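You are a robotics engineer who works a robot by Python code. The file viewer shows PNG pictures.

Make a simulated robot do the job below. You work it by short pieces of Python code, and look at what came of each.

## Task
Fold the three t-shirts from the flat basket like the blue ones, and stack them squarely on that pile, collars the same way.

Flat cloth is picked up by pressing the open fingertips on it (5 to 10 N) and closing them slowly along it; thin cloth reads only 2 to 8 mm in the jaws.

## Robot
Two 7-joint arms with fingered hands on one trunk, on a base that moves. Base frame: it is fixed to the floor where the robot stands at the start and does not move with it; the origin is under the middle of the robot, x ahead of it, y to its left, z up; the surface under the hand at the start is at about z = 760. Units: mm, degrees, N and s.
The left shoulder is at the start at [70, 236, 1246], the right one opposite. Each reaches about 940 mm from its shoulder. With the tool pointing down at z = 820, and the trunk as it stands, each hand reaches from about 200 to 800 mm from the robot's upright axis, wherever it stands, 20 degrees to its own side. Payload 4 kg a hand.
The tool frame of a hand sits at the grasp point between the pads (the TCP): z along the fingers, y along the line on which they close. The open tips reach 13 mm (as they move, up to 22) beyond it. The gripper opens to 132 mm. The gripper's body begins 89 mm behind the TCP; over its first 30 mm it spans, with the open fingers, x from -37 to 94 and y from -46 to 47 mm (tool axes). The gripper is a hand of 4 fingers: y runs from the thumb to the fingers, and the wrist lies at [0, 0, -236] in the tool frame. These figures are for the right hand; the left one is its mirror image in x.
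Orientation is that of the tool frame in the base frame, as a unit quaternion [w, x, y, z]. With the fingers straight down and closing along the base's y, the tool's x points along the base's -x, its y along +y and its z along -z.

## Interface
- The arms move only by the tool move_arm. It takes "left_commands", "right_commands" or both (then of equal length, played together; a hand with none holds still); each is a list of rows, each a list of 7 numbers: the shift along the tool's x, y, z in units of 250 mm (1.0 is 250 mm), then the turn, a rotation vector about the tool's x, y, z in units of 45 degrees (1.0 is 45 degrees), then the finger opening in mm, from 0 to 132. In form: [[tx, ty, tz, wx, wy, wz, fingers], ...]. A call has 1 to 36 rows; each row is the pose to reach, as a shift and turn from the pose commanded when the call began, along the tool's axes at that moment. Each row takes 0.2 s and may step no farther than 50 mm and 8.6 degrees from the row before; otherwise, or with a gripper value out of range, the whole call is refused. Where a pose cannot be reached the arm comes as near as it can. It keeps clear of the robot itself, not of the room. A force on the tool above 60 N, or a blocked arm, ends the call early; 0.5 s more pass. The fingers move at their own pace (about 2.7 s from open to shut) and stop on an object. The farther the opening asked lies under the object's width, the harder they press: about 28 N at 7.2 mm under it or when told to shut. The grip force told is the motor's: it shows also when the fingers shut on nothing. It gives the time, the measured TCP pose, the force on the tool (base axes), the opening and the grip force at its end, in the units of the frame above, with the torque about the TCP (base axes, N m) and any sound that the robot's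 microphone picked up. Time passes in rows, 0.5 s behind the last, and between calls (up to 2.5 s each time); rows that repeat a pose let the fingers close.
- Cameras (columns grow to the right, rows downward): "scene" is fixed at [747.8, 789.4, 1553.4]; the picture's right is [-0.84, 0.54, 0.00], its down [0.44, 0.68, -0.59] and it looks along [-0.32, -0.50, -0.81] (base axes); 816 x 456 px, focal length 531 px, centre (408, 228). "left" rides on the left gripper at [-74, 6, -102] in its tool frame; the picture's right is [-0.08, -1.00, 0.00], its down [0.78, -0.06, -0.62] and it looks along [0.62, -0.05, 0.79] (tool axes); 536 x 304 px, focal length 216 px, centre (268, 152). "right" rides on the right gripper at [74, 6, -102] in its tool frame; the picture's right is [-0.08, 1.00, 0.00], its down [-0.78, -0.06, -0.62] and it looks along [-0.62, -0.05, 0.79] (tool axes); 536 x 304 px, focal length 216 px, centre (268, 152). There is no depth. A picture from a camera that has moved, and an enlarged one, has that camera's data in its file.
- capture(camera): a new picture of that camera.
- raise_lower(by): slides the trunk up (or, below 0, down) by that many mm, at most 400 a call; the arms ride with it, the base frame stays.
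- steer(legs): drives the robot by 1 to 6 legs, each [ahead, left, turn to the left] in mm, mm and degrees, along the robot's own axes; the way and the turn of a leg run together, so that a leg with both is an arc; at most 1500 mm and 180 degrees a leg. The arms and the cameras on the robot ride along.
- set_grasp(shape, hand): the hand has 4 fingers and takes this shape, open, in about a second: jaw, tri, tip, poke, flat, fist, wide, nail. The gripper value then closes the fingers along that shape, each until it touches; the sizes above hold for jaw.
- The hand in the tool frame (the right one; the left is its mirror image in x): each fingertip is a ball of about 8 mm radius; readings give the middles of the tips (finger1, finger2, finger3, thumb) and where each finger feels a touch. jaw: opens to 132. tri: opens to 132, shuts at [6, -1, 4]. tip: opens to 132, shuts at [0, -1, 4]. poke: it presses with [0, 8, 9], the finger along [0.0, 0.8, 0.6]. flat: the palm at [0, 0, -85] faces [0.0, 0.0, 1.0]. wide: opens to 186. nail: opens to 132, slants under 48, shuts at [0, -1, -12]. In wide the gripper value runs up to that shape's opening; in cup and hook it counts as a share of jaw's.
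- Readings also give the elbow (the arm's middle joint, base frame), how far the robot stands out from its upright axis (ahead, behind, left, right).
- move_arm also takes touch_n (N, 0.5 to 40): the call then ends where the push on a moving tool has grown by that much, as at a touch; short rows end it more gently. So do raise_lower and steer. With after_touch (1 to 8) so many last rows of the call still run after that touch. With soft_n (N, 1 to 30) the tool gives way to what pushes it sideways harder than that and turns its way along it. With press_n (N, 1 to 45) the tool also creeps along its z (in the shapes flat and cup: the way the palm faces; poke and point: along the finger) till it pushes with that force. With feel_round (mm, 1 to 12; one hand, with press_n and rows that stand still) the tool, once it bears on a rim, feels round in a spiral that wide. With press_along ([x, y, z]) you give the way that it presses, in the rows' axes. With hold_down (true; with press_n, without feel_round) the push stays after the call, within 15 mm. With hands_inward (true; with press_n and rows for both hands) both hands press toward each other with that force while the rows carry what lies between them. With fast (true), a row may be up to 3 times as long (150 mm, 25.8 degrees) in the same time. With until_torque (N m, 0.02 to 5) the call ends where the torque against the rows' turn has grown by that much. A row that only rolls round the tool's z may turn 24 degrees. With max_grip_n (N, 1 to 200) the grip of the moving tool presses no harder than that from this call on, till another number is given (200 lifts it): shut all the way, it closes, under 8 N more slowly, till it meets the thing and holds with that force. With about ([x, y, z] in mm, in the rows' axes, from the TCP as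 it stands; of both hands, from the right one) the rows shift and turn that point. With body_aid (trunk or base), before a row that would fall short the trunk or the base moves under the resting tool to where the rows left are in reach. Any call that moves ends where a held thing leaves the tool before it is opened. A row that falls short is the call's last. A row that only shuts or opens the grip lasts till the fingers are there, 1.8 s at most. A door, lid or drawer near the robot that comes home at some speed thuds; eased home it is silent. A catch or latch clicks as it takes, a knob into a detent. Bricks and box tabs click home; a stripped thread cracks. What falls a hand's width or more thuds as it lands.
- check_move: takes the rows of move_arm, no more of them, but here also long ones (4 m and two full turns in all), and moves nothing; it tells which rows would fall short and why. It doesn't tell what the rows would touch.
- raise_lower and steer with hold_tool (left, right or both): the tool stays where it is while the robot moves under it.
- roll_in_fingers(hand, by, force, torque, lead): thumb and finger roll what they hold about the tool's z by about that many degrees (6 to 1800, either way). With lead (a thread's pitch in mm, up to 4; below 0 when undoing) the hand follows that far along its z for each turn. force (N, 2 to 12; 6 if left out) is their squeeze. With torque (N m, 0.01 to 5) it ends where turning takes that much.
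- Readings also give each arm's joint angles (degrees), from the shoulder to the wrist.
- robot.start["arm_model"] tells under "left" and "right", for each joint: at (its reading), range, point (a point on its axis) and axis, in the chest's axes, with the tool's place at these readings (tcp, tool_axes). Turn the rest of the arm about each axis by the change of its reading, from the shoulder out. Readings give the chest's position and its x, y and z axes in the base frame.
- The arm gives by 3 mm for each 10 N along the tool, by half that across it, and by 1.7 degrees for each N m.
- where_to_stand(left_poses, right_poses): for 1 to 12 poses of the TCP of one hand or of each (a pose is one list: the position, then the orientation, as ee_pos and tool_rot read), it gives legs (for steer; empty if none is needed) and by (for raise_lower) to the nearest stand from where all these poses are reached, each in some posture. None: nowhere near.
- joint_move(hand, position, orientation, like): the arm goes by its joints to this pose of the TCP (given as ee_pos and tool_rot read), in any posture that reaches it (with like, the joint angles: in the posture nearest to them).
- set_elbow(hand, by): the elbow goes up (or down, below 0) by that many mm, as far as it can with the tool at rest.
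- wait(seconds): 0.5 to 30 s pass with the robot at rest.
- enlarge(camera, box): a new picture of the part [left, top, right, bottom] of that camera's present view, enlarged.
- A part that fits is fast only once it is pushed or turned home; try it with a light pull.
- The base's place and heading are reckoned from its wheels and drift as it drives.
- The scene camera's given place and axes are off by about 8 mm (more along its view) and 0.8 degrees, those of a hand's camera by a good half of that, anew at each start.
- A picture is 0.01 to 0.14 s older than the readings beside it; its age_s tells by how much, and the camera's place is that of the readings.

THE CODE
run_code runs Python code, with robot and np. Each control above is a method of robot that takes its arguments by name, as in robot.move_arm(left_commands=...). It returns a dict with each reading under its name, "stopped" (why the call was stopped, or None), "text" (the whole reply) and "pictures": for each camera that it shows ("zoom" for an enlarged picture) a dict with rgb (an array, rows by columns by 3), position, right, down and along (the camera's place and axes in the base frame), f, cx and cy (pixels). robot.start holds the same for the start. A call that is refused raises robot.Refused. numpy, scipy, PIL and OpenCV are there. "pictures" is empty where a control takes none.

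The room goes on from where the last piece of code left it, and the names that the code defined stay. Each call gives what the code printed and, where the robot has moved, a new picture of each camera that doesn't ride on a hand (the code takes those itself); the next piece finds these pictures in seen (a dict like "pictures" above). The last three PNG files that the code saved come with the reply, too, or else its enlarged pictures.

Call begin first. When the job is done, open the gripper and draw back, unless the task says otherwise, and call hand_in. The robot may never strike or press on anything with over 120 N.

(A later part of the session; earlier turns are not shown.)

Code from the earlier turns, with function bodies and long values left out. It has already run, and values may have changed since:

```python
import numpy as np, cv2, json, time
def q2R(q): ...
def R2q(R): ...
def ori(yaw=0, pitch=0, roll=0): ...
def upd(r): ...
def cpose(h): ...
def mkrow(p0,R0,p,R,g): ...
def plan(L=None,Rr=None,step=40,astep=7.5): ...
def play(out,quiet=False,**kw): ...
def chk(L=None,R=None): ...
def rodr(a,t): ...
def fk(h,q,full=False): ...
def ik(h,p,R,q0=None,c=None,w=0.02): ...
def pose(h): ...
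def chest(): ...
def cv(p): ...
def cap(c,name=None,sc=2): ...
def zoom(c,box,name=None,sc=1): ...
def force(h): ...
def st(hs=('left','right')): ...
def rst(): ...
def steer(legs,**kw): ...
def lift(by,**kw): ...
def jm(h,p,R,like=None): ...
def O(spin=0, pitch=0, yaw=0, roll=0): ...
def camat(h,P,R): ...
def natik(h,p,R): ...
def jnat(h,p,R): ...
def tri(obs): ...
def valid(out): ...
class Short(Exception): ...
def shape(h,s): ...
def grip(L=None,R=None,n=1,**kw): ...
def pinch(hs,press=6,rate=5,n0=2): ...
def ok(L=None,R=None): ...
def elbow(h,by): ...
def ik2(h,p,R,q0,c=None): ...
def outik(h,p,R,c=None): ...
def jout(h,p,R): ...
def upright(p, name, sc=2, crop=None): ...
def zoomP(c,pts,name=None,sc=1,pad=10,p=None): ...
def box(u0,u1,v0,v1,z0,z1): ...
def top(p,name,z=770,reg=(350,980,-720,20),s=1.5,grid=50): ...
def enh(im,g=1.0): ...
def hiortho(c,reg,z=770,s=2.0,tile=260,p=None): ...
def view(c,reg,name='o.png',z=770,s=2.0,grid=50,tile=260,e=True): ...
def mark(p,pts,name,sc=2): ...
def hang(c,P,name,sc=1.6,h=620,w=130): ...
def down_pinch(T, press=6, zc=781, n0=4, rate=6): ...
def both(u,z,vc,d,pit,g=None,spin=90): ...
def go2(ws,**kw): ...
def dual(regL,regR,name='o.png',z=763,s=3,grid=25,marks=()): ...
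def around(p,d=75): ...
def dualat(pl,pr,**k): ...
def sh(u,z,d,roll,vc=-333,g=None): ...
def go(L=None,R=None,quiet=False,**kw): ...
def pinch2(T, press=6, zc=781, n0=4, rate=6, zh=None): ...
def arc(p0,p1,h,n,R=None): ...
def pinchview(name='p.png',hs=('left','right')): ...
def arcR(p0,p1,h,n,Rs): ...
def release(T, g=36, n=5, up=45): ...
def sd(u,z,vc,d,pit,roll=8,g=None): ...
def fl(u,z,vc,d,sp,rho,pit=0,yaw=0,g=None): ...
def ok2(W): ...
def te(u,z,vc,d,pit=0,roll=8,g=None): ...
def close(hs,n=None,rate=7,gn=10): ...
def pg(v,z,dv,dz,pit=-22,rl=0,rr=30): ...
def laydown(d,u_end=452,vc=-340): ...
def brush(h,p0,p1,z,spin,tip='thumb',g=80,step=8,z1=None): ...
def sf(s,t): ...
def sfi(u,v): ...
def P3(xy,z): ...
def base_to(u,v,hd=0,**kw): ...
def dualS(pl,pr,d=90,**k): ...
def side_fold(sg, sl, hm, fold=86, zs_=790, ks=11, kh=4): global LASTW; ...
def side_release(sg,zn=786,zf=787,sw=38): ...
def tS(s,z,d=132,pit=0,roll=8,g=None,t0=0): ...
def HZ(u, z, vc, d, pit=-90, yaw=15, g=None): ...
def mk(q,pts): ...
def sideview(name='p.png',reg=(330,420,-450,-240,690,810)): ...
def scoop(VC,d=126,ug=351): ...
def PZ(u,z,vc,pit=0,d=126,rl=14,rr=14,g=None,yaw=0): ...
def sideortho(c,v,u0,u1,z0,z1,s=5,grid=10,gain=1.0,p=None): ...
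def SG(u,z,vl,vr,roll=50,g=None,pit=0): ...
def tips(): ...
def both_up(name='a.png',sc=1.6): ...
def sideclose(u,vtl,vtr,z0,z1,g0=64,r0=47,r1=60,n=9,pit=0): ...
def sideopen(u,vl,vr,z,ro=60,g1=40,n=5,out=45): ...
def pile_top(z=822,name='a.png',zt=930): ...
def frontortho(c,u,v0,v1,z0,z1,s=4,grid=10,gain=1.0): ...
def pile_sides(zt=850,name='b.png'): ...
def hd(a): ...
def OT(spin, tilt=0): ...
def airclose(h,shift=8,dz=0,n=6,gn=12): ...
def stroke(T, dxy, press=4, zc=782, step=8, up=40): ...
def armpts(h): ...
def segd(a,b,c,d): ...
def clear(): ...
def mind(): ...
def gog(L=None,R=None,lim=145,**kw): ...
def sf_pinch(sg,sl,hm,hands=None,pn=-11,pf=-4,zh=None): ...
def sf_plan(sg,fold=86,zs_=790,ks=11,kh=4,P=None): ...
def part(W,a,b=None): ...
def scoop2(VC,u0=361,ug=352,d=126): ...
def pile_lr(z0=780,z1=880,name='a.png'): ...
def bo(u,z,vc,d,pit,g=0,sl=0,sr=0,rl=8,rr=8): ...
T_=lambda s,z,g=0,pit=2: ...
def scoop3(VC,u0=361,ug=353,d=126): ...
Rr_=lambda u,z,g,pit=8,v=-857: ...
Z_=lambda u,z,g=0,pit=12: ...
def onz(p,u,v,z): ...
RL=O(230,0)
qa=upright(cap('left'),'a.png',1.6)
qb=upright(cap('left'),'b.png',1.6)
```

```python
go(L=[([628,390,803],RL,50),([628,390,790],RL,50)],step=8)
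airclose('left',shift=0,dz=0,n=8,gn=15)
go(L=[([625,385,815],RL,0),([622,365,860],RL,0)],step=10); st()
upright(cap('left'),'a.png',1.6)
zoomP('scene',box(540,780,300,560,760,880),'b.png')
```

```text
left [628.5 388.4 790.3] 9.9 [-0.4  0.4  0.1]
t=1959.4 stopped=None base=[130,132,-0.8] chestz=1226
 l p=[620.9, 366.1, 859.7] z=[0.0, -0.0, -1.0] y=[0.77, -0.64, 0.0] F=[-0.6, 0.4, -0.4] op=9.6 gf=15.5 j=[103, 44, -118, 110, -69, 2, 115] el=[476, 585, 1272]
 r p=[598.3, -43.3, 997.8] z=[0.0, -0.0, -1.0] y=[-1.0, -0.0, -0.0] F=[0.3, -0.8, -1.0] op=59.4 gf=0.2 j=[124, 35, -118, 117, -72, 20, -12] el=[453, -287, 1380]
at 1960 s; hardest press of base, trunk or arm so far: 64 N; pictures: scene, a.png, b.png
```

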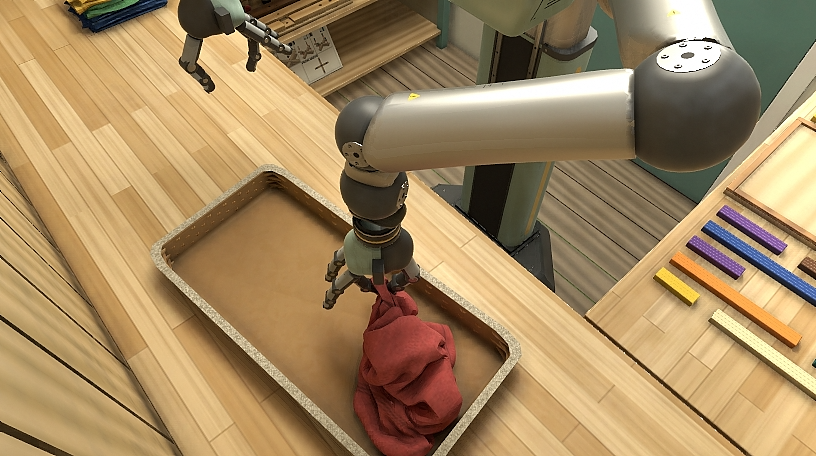

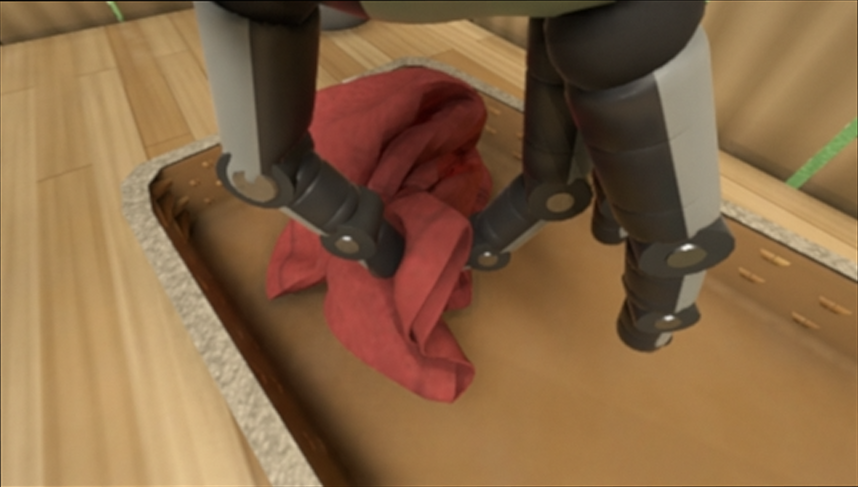

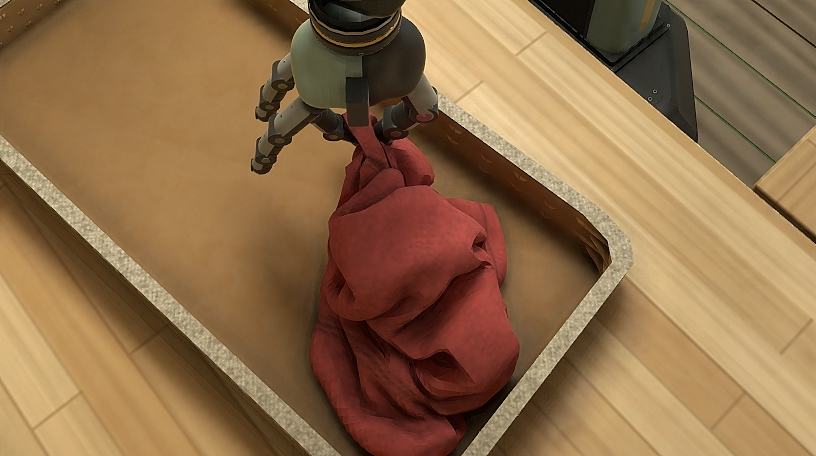

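```python
go(L=[([650,320,1000],O(200,-20),0),([690,280,1130],O(160,-40),0)],R=[([590,-80,1000],O(90,-10,0,roll=15),130),([620,-110,960],O(90,-20,0,roll=45),130)],step=28)
lift(215); upd(robot.wait(seconds=1)); st()
P=pose('left')[0]
upright(cap('right'),'a.png',1.8)
zoomP('scene',box(P[0]-150,P[0]+150,P[1]-150,P[1]+150,780,1150),'b.png')
```

```text
t=1967.5 stopped=None base=[130,132,-0.8] chestz=1438
 l p=[689.6, 278.3, 1343.7] z=[0.64, -0.0, -0.77] y=[-0.26, -0.94, -0.22] F=[-0.1, -0.6, -0.2] op=9.2 gf=15.3 j=[139, 36, -116, 128, -70, -7, 70] el=[412, 546, 1656]
 r p=[619.2, -111.5, 1174.0] z=[0.25, 0.71, -0.67] y=[-0.94, 0.0, -0.35] F=[0.4, 0.5, -0.7] op=130.2 gf=0.1 j=[111, 80, -122, 117, -36, 24, -55] el=[277, -444, 1453]
at 1968 s; hardest press of base, trunk or arm so far: 64 N; pictures: scene, a.png, b.png
```

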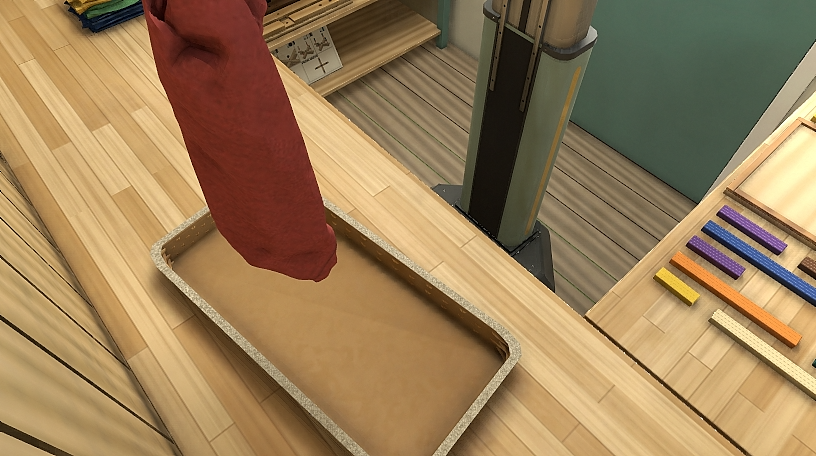

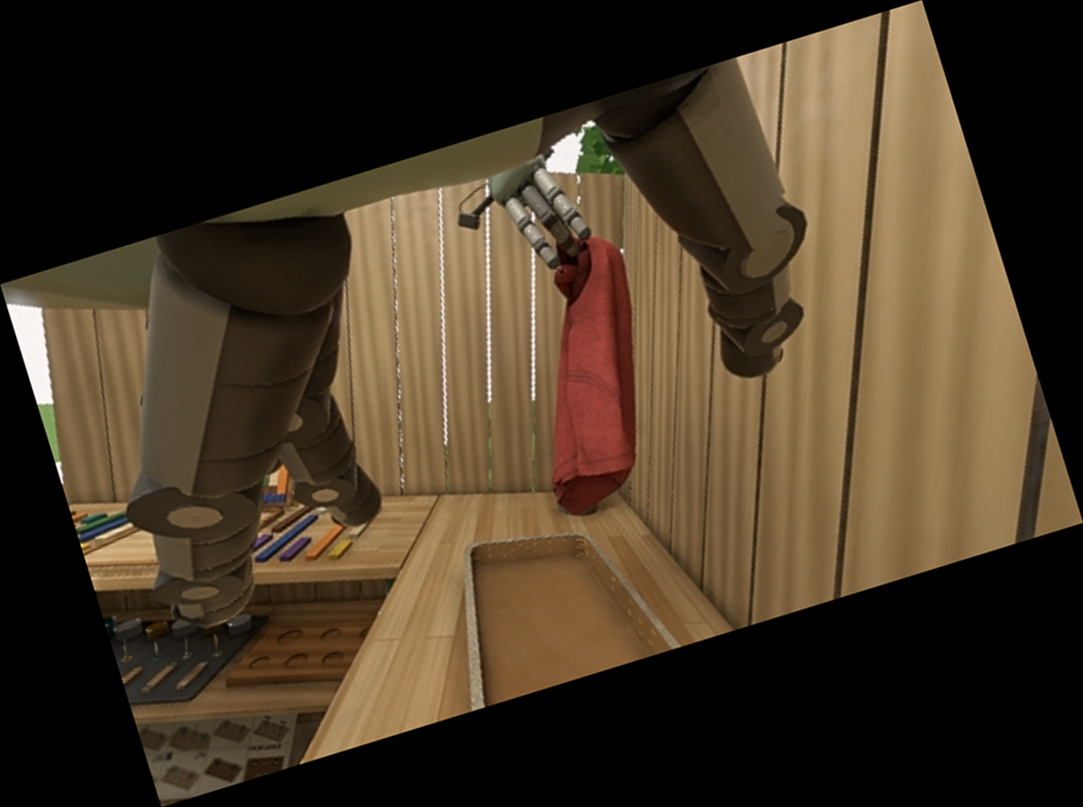

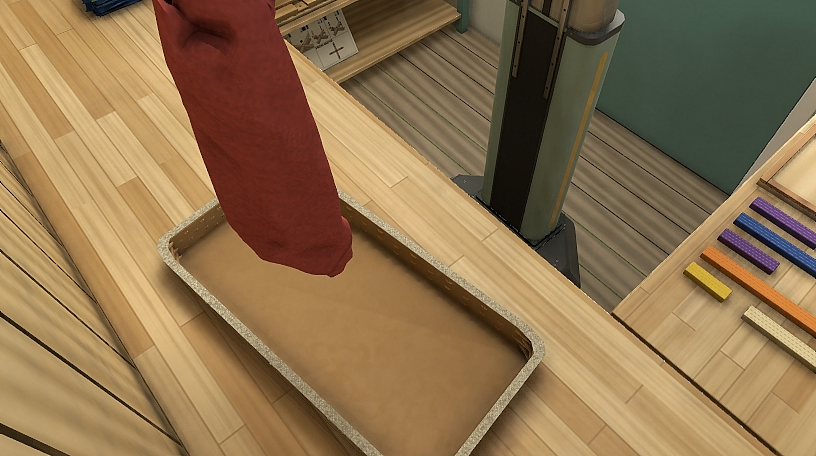

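```python
base_to(130,-450); upd(robot.wait(seconds=1)); st()
P=pose('left')[0]
upright(cap('left'),'a.png',1.8)
hang('right',P,'b.png',1.4,h=420,w=110)
```

```text
t=1972.8 stopped=None base=[125,-437,-1.0] chestz=1438
 l p=[688.9, -293.7, 1344.9] z=[0.64, -0.0, -0.77] y=[-0.27, -0.94, -0.22] F=[-0.1, -0.1, -0.1] op=9.2 gf=15.3 j=[139, 36, -116, 128, -70, -7, 70] el=[411, -27, 1655]
 r p=[617.2, -685.1, 1175.3] z=[0.25, 0.71, -0.66] y=[-0.94, 0.0, -0.34] F=[0.2, -0.6, 0.1] op=130.2 gf=0.1 j=[111, 80, -122, 117, -36, 24, -55] el=[273, -1012, 1455]
at 1974 s; hardest press of base, trunk or arm so far: 64 N; pictures: scene, a.png, b.png
```

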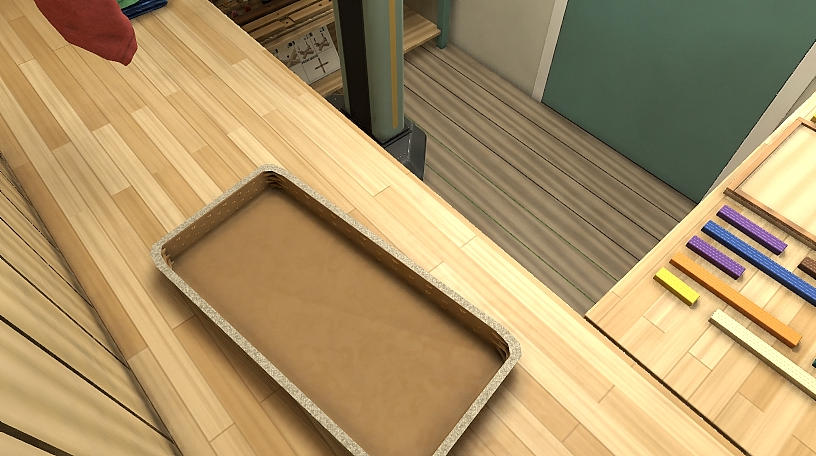

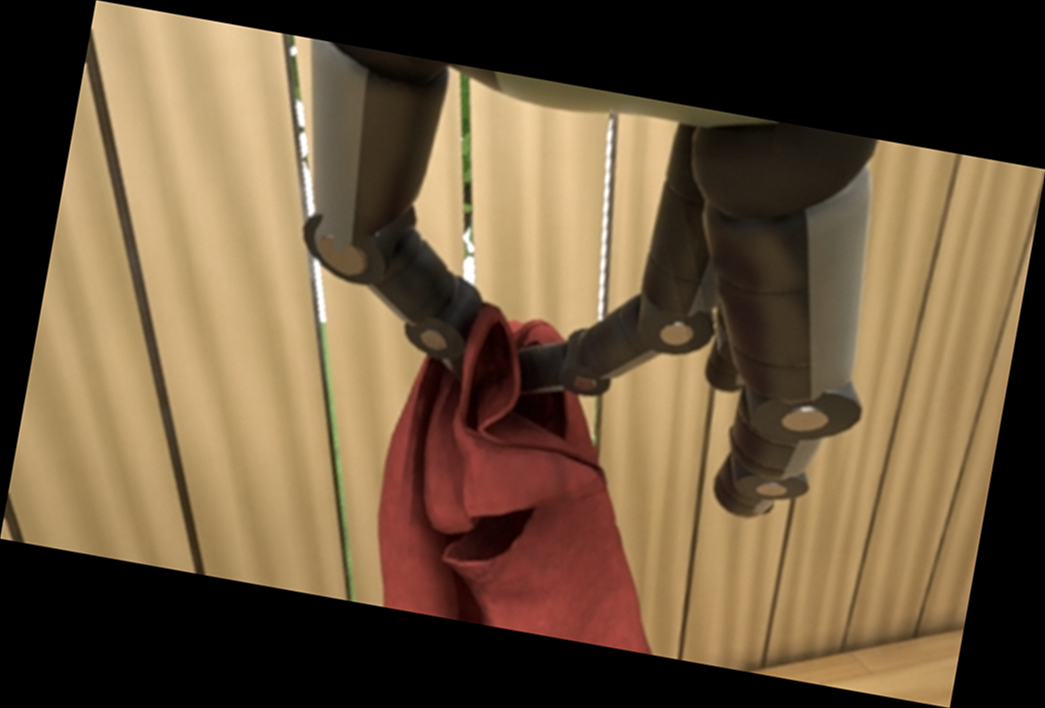

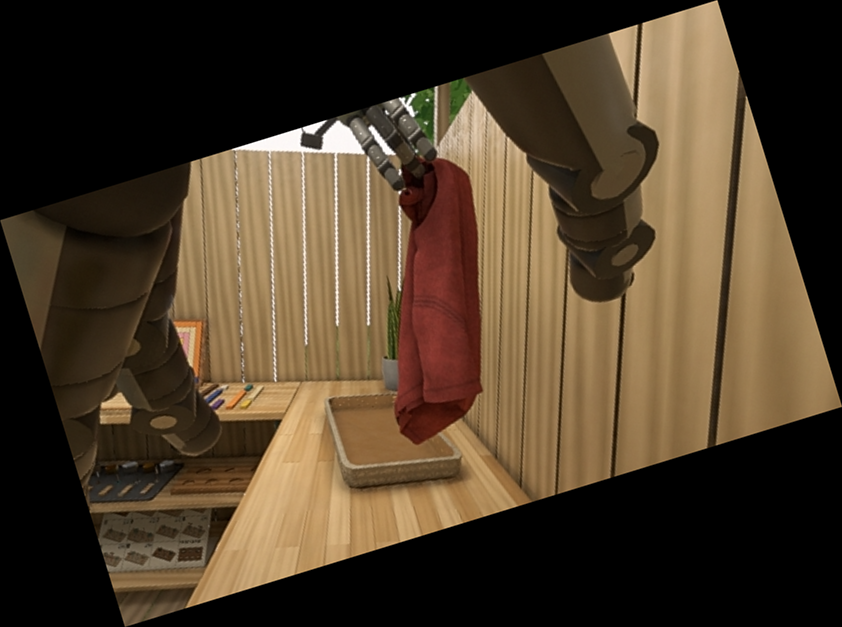

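```python
go(L=[([690,-300,1345],O(90,-40),0),([690,-300,1345],O(10,-45),0)],step=30); upd(robot.wait(seconds=1.5)); st()
P=pose('left')[0]
upright(cap('left'),'a.png',1.4)
upright(cap('right'),'b.png',1.8)
```

```text
t=1981.3 stopped=None base=[125,-437,-1.0] chestz=1439
 l p=[690.5, -299.8, 1345.1] z=[0.71, 0.0, -0.71] y=[-0.12, 0.98, -0.12] F=[0.1, 0.3, -0.7] op=9.2 gf=14.6 j=[145, 30, -124, 131, -63, -11, -74] el=[395, -52, 1688]
 r p=[617.2, -685.2, 1175.3] z=[0.25, 0.71, -0.66] y=[-0.94, 0.0, -0.34] F=[-0.2, 0.0, 0.0] op=130.2 gf=0.1 j=[111, 80, -122, 117, -36, 24, -55] el=[273, -1012, 1455]
at 1982 s; hardest press of base, trunk or arm so far: 64 N; pictures: scene, a.png, b.png
```

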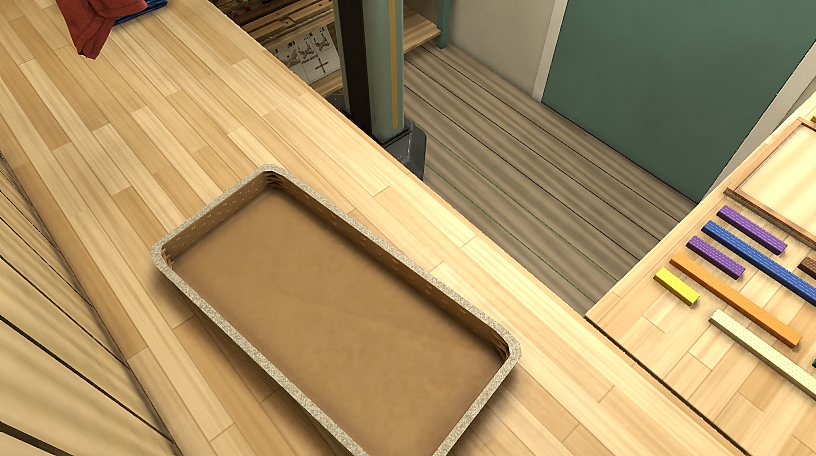

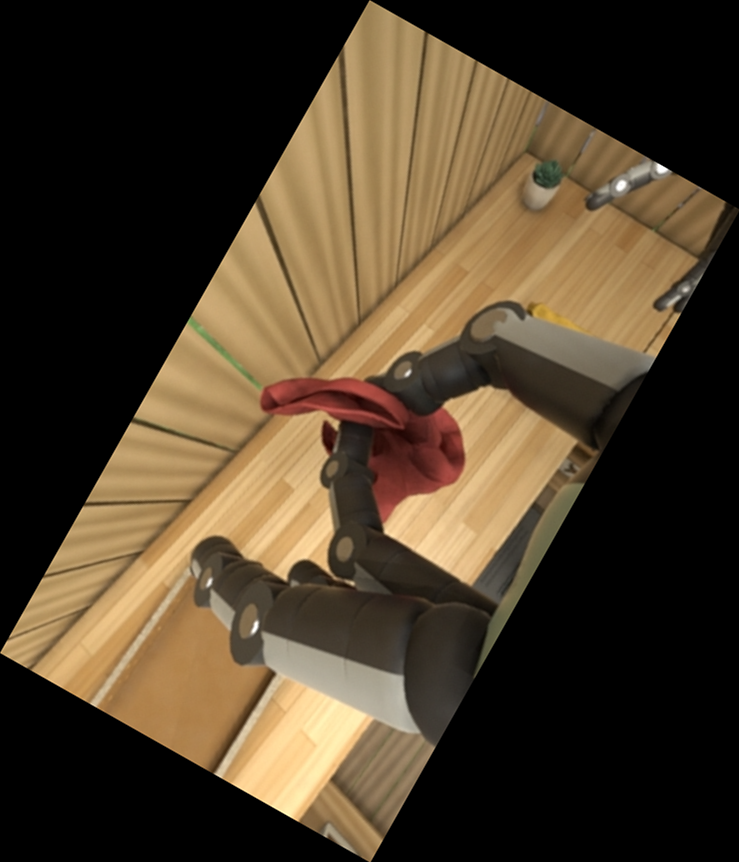

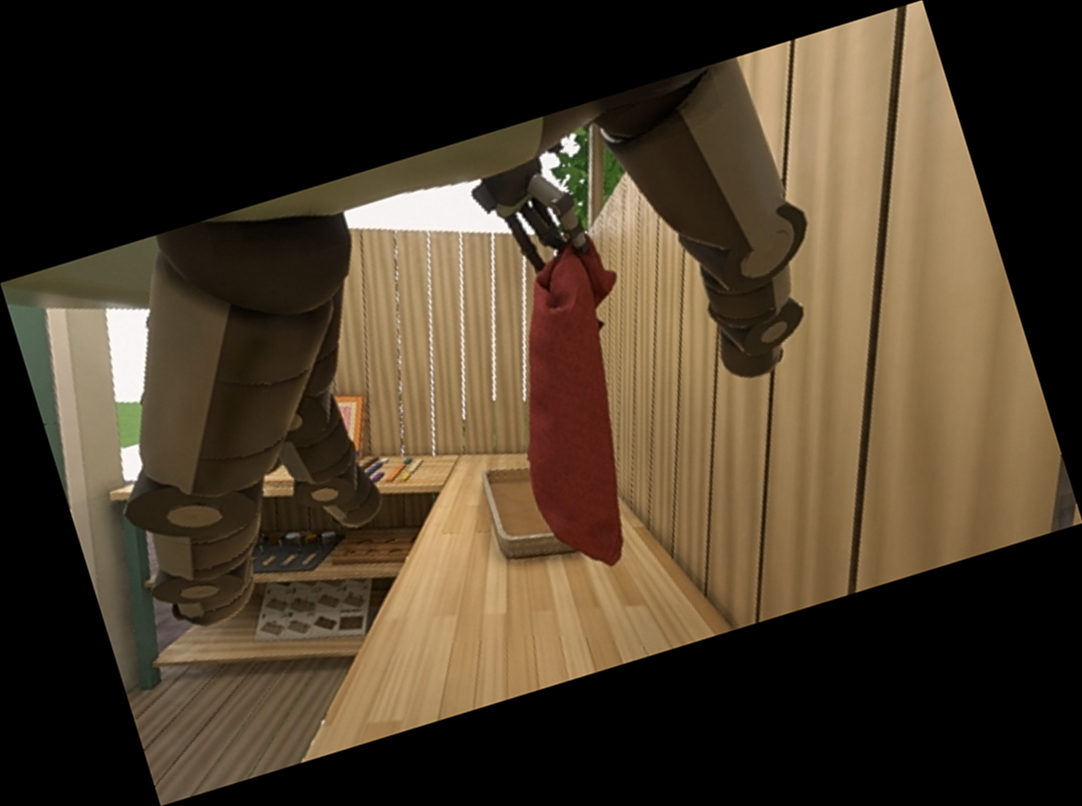

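```python
go(L=[([690,-300,1345],O(90,-40),0),([690,-300,1345],O(160,-40),0)],step=30); upd(robot.wait(seconds=1.5))
go(R=[([660,-560,1100],O(45,-35,30,roll=20),132),([680,-500,1070],O(0,-55,80),132)],step=40); st(); print(mind())
q1=upright(cap('right'),'a.png',2)
go(R=[([580,-460,1070],O(0,-55,45),132),([540,-400,1070],O(0,-55,25),132)],step=40); print(mind())
q2=upright(cap('right'),'b.png',2)
```

```text
t=1992.2 stopped=None base=[125,-437,-1.0] chestz=1438
 l p=[690.1, -299.0, 1345.1] z=[0.64, 0.0, -0.77] y=[-0.27, -0.94, -0.22] F=[-0.3, 1.1, -0.7] op=9.3 gf=15.4 j=[138, 34, -115, 127, -70, -6, 71] el=[414, -36, 1655]
 r p=[681.6, -497.7, 1068.7] z=[0.14, 0.8, -0.58] y=[-0.98, 0.17, -0.0] F=[0.8, -0.7, 0.7] op=132.0 gf=0.0 j=[85, 47, -117, 99, -12, 19, -26] el=[444, -914, 1402]
445
387
at 1998 s; hardest press of base, trunk or arm so far: 64 N; pictures: scene, a.png, b.png
```

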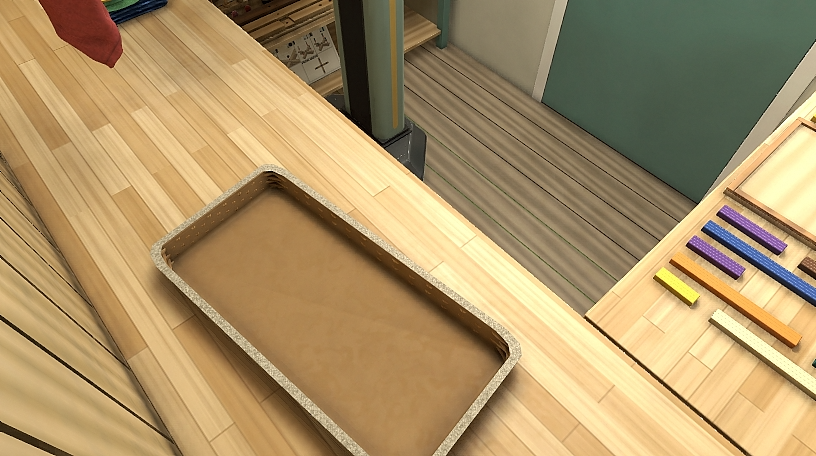

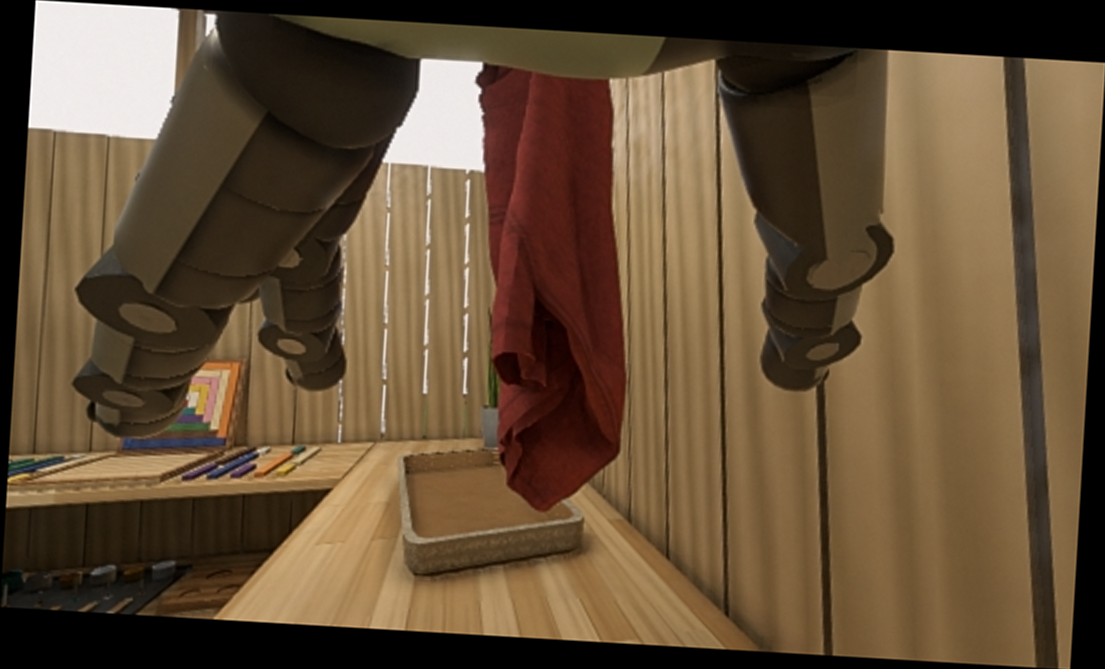

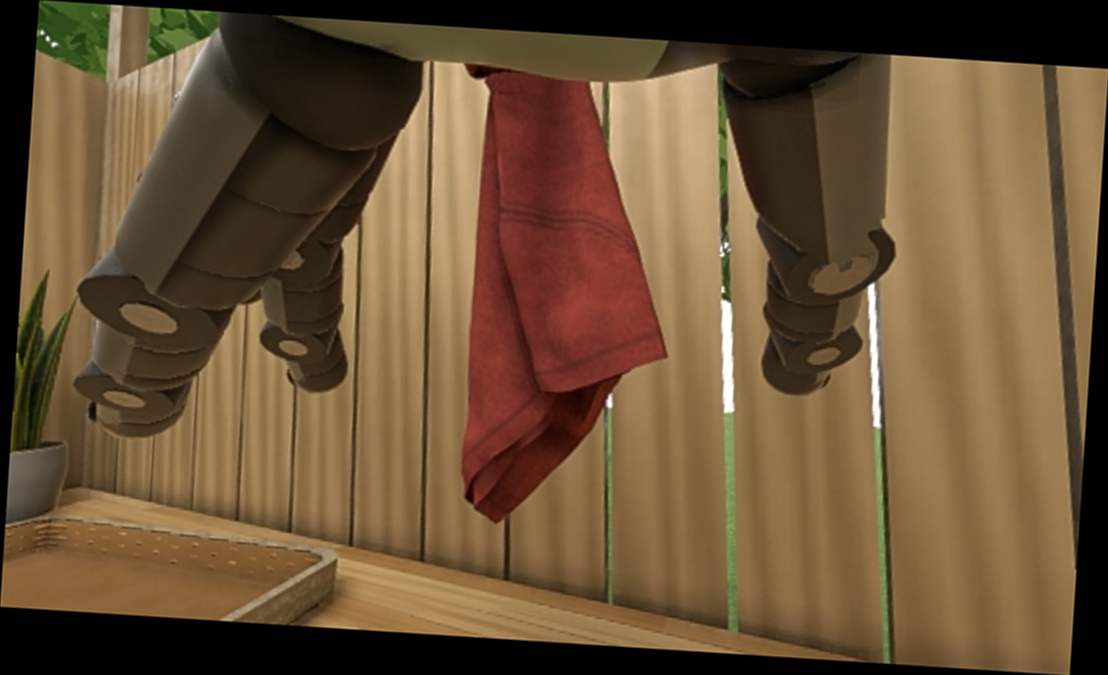

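```python
print(tri([(q1,500,352),(q2,666,355)])); print(tri([(q1,540,388),(q2,541,390)])); print(tri([(q1,522,238),(q2,636,245)]))
go(R=[([620,-480,1080],O(0,-55,55),80),([680,-450,1090],O(0,-65,85),60)],step=40); st(); print(mind())
q3=upright(cap('right'),'a.png',2)
```

```text
(array([ 672.81430582, -413.19641694, 1069.44956714]), [[-0.0, -3.5], [0.0, 3.0]])
(array([ 711.19774489, -317.77554142, 1044.7177173 ]), [[0.1, -2.5], [0.1, 2.5]])
(array([ 685.51273109, -393.12794772, 1135.09405697]), [[-1.6, -9.4], [-1.4, 8.2]])
t=2003.0 stopped=None base=[125,-437,-1.0] chestz=1439
 l p=[690.1, -298.6, 1344.3] z=[0.64, 0.0, -0.77] y=[-0.27, -0.94, -0.22] F=[-0.1, -0.3, -1.4] op=9.2 gf=15.0 j=[138, 34, -115, 127, -70, -6, 71] el=[415, -35, 1658]
 r p=[678.5, -448.9, 1088.5] z=[0.08, 0.9, -0.43] y=[-1.0, 0.09, -0.0] F=[0.6, -0.8, -0.8] op=59.7 gf=0.1 j=[42, 38, -50, 90, -54, 15, -54] el=[398, -871, 1235]
432
at 2003 s; hardest press of base, trunk or arm so far: 64 N; pictures: scene, a.png
```

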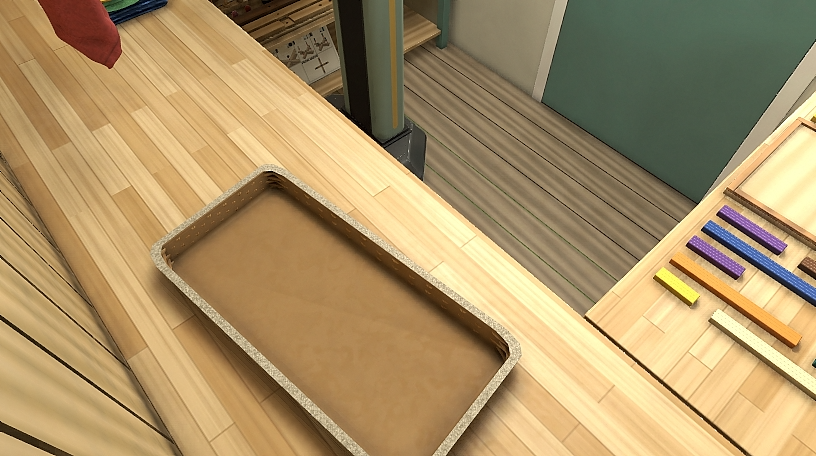

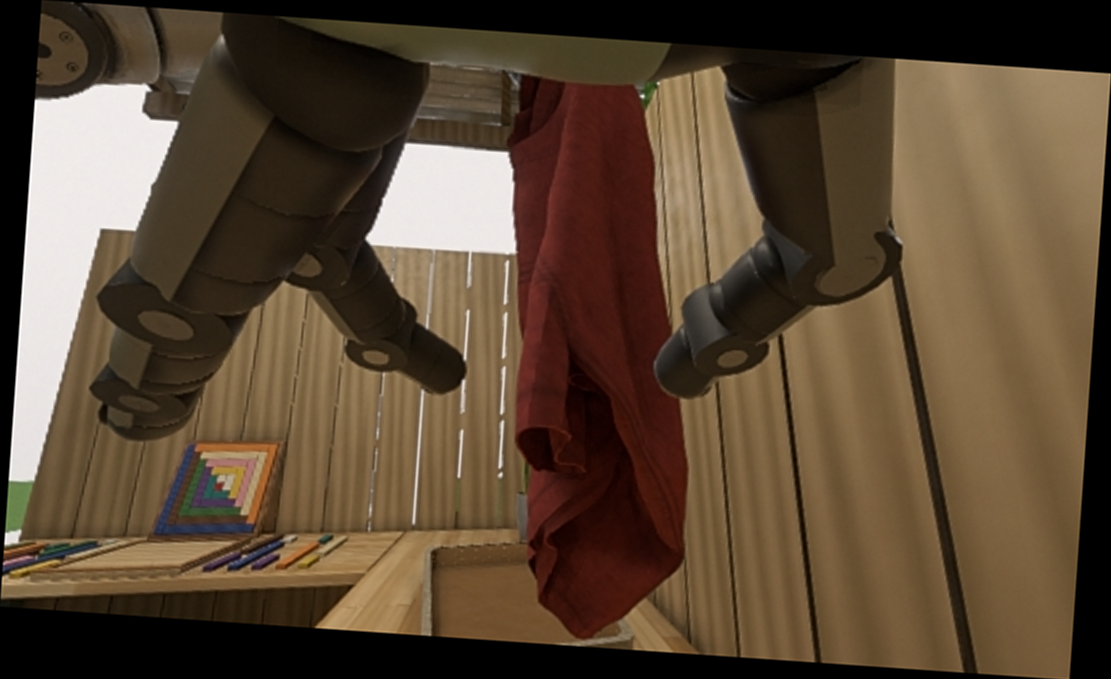

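```python
X,e=tri([(q3,540,428),(q2,666,355)]); print(X,e)
RR=O(0,-65,75); dz_=np.array([np.cos(np.radians(72)),np.sin(np.radians(72)),0])
G=X+dz_*19+[0,0,18]; print(G)
go(R=[(G-dz_*45+[0,0,5],RR,48),(G,RR,48)],step=12)
upright(cap('right'),'a.png',1.6)
airclose('right',shift=0,dz=0,n=8,gn=15); st()
upright(cap('right'),'b.png',1.6)
```

```text
[ 677.22930845 -412.57362389 1069.90357886] [[-0.0, -3.6], [-0.0, 2.2]]
[ 683.10063135 -394.50355008 1087.90357886]
right [ 684.7 -392.4 1087. ] 8.8 [-0.1 -0.1 -0.4]
t=2009.5 stopped=None base=[125,-437,-1.0] chestz=1439
 l p=[690.0, -298.5, 1344.5] z=[0.64, 0.0, -0.77] y=[-0.27, -0.94, -0.22] F=[-0.1, -0.2, -1.2] op=9.3 gf=15.0 j=[138, 34, -115, 127, -70, -6, 71] el=[415, -35, 1658]
 r p=[684.7, -392.4, 1087.0] z=[0.23, 0.87, -0.43] y=[-0.97, 0.26, -0.0] F=[-0.1, -0.1, -0.4] op=8.8 gf=14.8 j=[37, 33, -50, 97, -45, 0, -47] el=[389, -845, 1207]
at 2010 s; hardest press of base, trunk or arm so far: 64 N; pictures: scene, a.png, b.png
```

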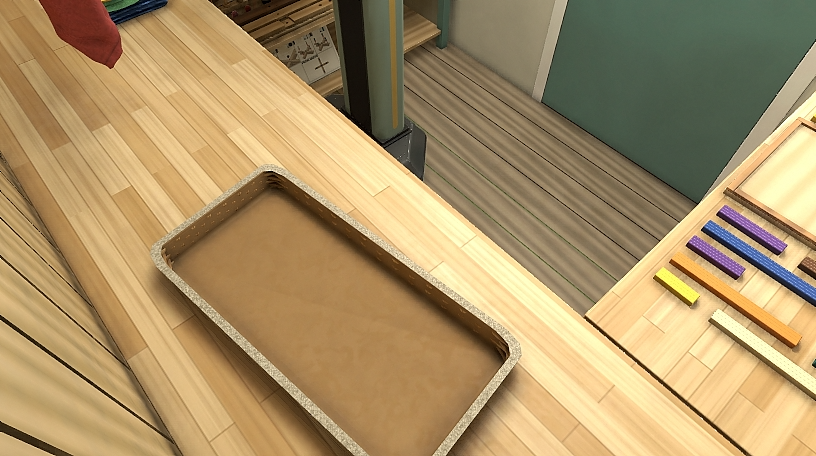

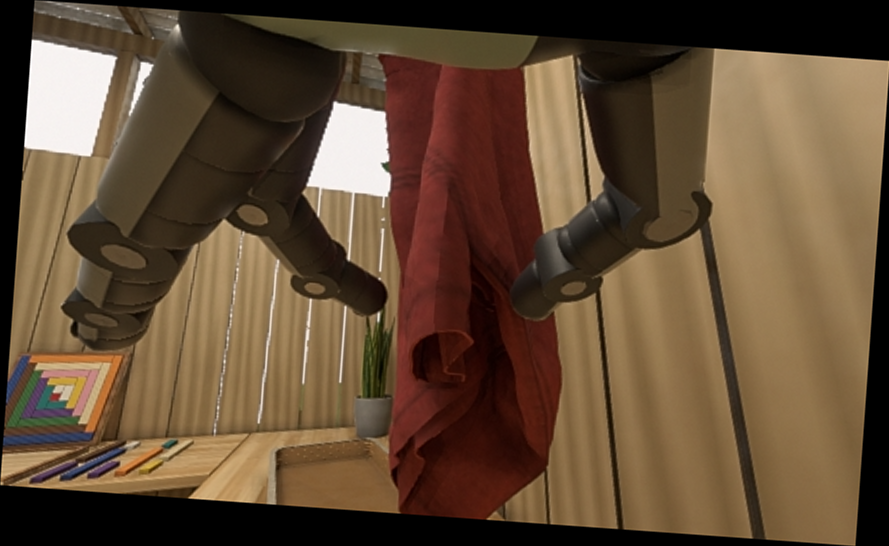

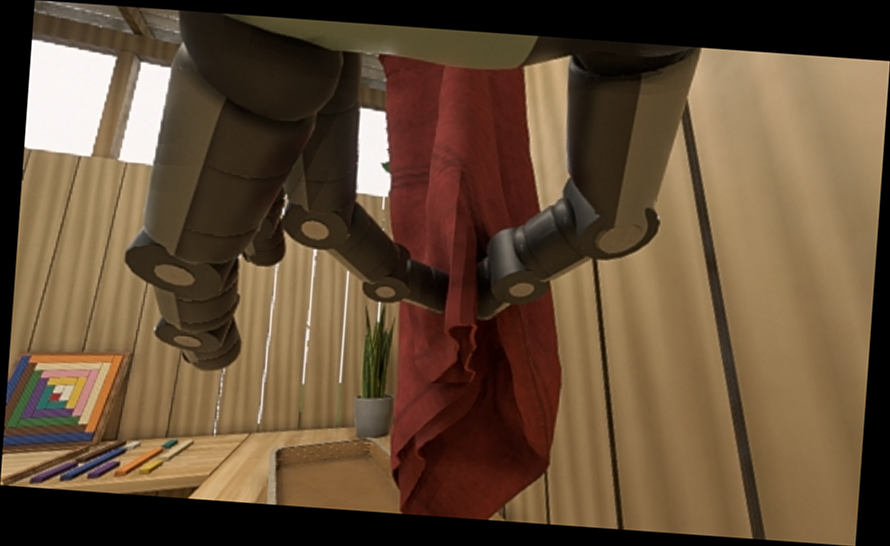

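```python
go(R=[([690,-470,1160],O(20,-55,50),0),([690,-540,1260],O(50,-45,20),0)],L=[([690,-290,1340],O(150,-40),0),([690,-270,1310],O(140,-40),0)],step=22); print(force('left'),force('right'),mind())
for vl,vr in((-260,-560),(-250,-580),(-235,-595)):
    go(R=[([690,vr,1290],O(80,-40,0),0)]*3,L=[([690,vl,1300],O(130,-40),0)]*3,step=15); f=force('left'),force('right'); print(vl-vr,np.round(f,1).tolist())
    if abs(f[0][1])>2 or abs(f[1][1])>2: break
st(); both_up('a.png',1.4)
```

```text
[-0.36514539  0.25820311 -0.4       ] [0.28845527 0.56284417 0.9       ] 329
300 [[-0.2, 0.0, -0.5], [0.2, 0.6, -0.5]]
330 [[-0.6, -2.1, -0.1], [1.2, 1.4, -0.1]]
t=2019.7 stopped=None base=[125,-437,-1.0] chestz=1440
 l p=[689.9, -250.2, 1299.0] z=[0.64, 0.0, -0.77] y=[-0.59, -0.64, -0.49] F=[-0.6, -2.1, -0.1] op=9.2 gf=14.9 j=[137, 42, -122, 131, -66, -14, 36] el=[406, 7, 1628]
 r p=[691.7, -576.9, 1289.5] z=[0.64, 0.0, -0.77] y=[-0.75, 0.17, -0.63] F=[1.2, 1.4, -0.1] op=8.3 gf=14.8 j=[118, 35, -101, 127, -81, -19, 10] el=[462, -855, 1576]
at 2020 s; hardest press of base, trunk or arm so far: 64 N; pictures: scene, a.png
```

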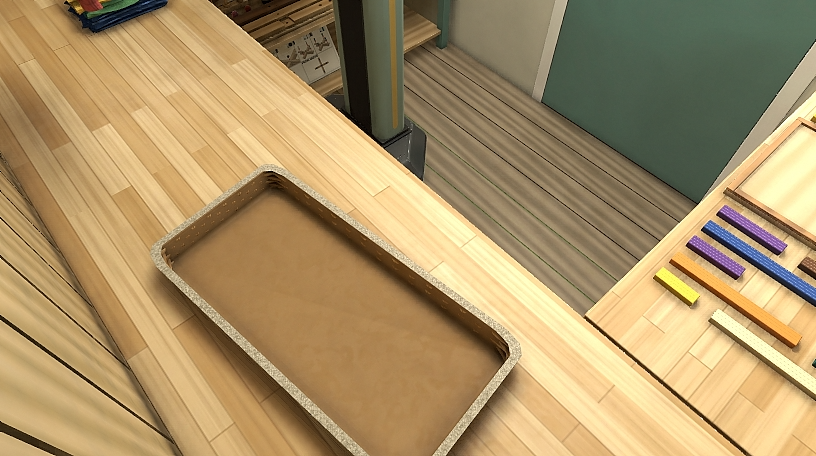

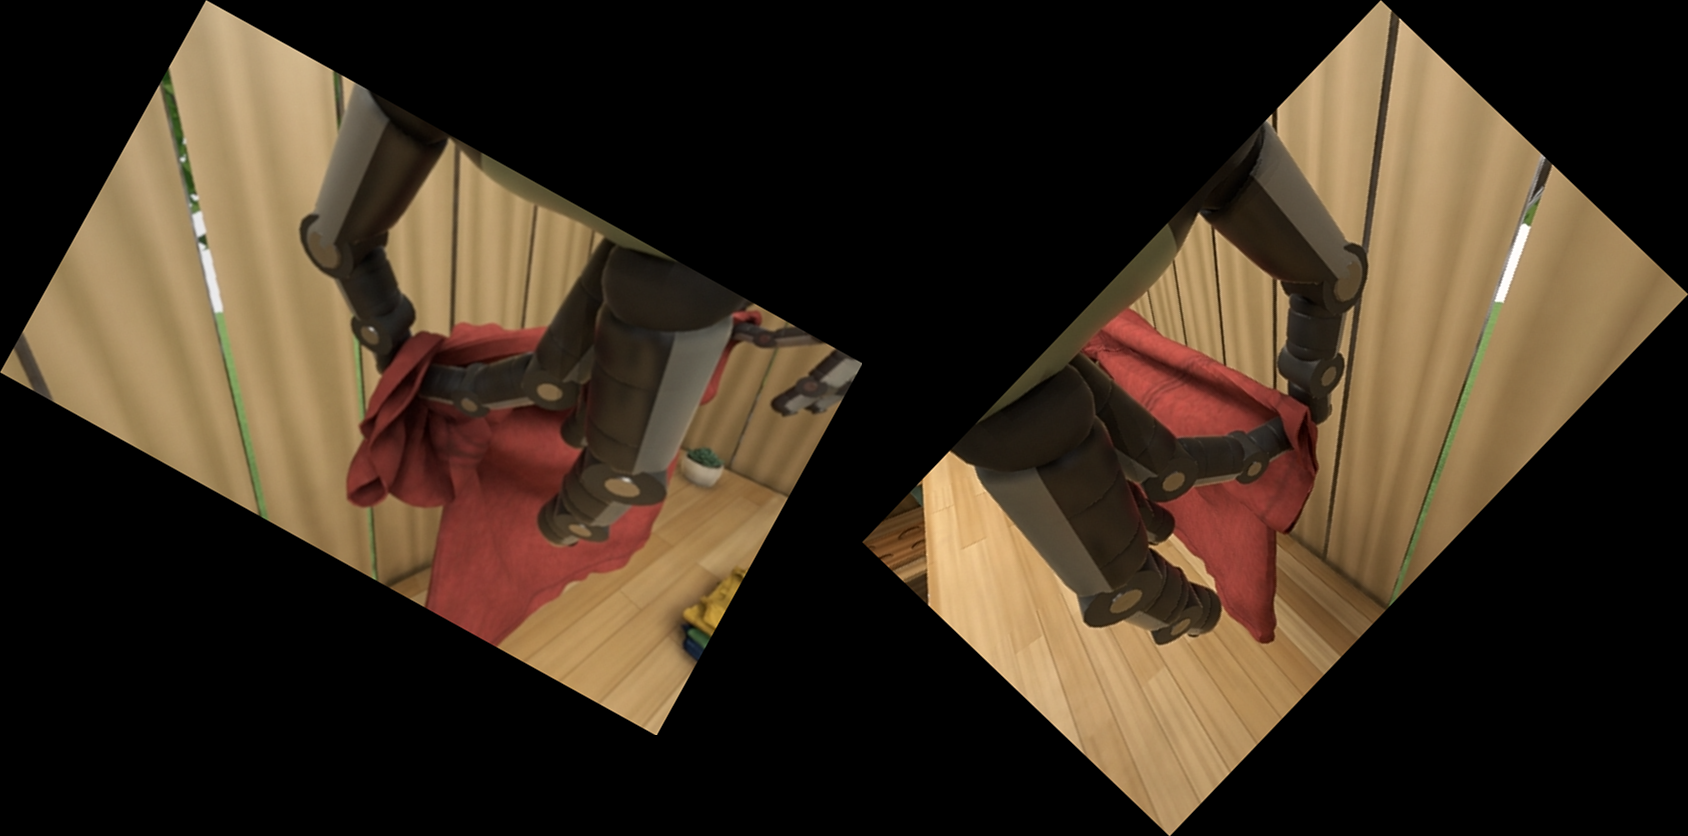

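```python
go(R=[([690,-530,1320],O(80,-40),0),([690,-480,1345],O(70,-40),0)],L=[([690,-270,1230],O(130,-40),0),([690,-300,1130],O(130,-35),0)],step=22); print(mind())
p,R_=cpose('left')
go(L=[(p,R_,20),(p,R_,40),(p,R_,60),(p,R_,80),(p,R_,80),(p+[-20,40,15],R_,80),(p+[-40,90,20],R_,100)],check=False,step=30)
go(L=[([650,-90,1120],O(90,-20,0,roll=-45),130)],step=40); upd(robot.wait(seconds=1.5)); st(); print(mind())
upright(cap('left'),'a.png',1.8)
```

```text
217
t=2031.5 stopped=None base=[125,-437,-1.0] chestz=1439
 l p=[649.9, -90.3, 1118.7] z=[0.24, -0.71, -0.66] y=[-0.94, -0.0, -0.34] F=[1.6, -0.1, 0.3] op=130.9 gf=0.1 j=[104, 81, -125, 98, -36, 37, -70] el=[289, 133, 1444]
 r p=[689.0, -478.8, 1345.5] z=[0.64, 0.0, -0.76] y=[-0.72, 0.34, -0.61] F=[-0.1, -0.3, -1.1] op=8.2 gf=15.3 j=[137, 16, -111, 118, -69, -4, 30] el=[436, -744, 1680]
576
at 2032 s; hardest press of base, trunk or arm so far: 64 N; pictures: scene, a.png
```

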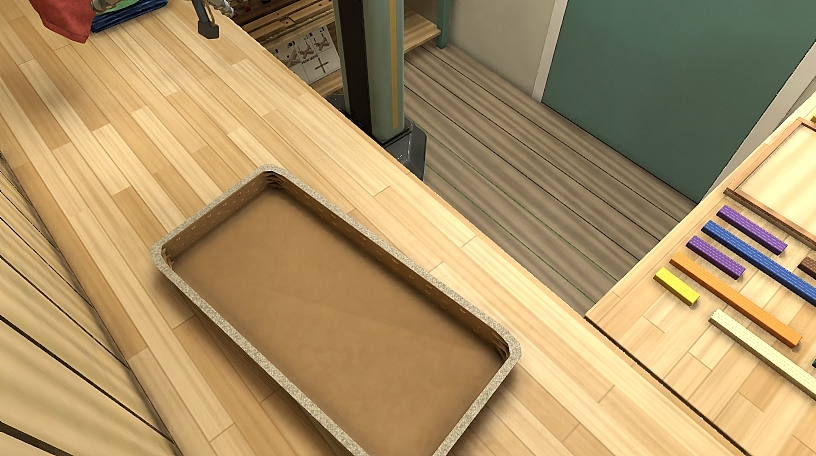

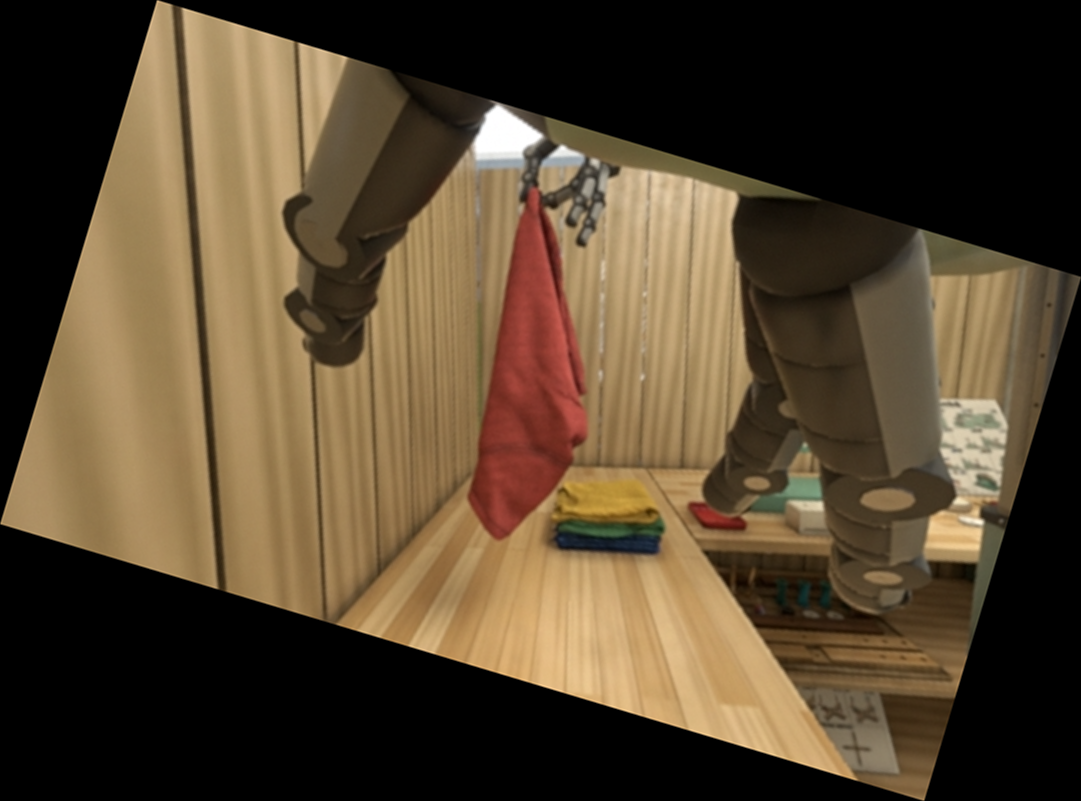

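```python
go(L=[([600,-240,1050],O(135,-35,-30,roll=-20),132),([600,-300,1020],O(180,-55,-60),132)],step=40); print(mind())
q1=upright(cap('left'),'a.png',2)
go(L=[([520,-380,1020],O(180,-55,-30),132),([500,-460,1020],O(180,-55,-5),132)],step=40); print(mind()); st()
q2=upright(cap('left'),'b.png',2)
```

```text
455
415
t=2036.3 stopped=None base=[125,-437,-1.0] chestz=1438
 l p=[501.1, -459.7, 1020.0] z=[0.81, -0.07, -0.58] y=[-0.09, -1.0, 0.0] F=[-0.8, 0.3, -0.4] op=131.7 gf=0.1 j=[-10, 6, -74, 120, 84, -32, -117] el=[150, -191, 1092]
 r p=[689.6, -479.1, 1345.1] z=[0.64, 0.0, -0.76] y=[-0.72, 0.34, -0.61] F=[0.3, 0.3, -0.5] op=8.2 gf=15.0 j=[136, 15, -111, 118, -69, -4, 30] el=[437, -742, 1680]
at 2037 s; hardest press of base, trunk or arm so far: 64 N; pictures: scene, a.png, b.png
```

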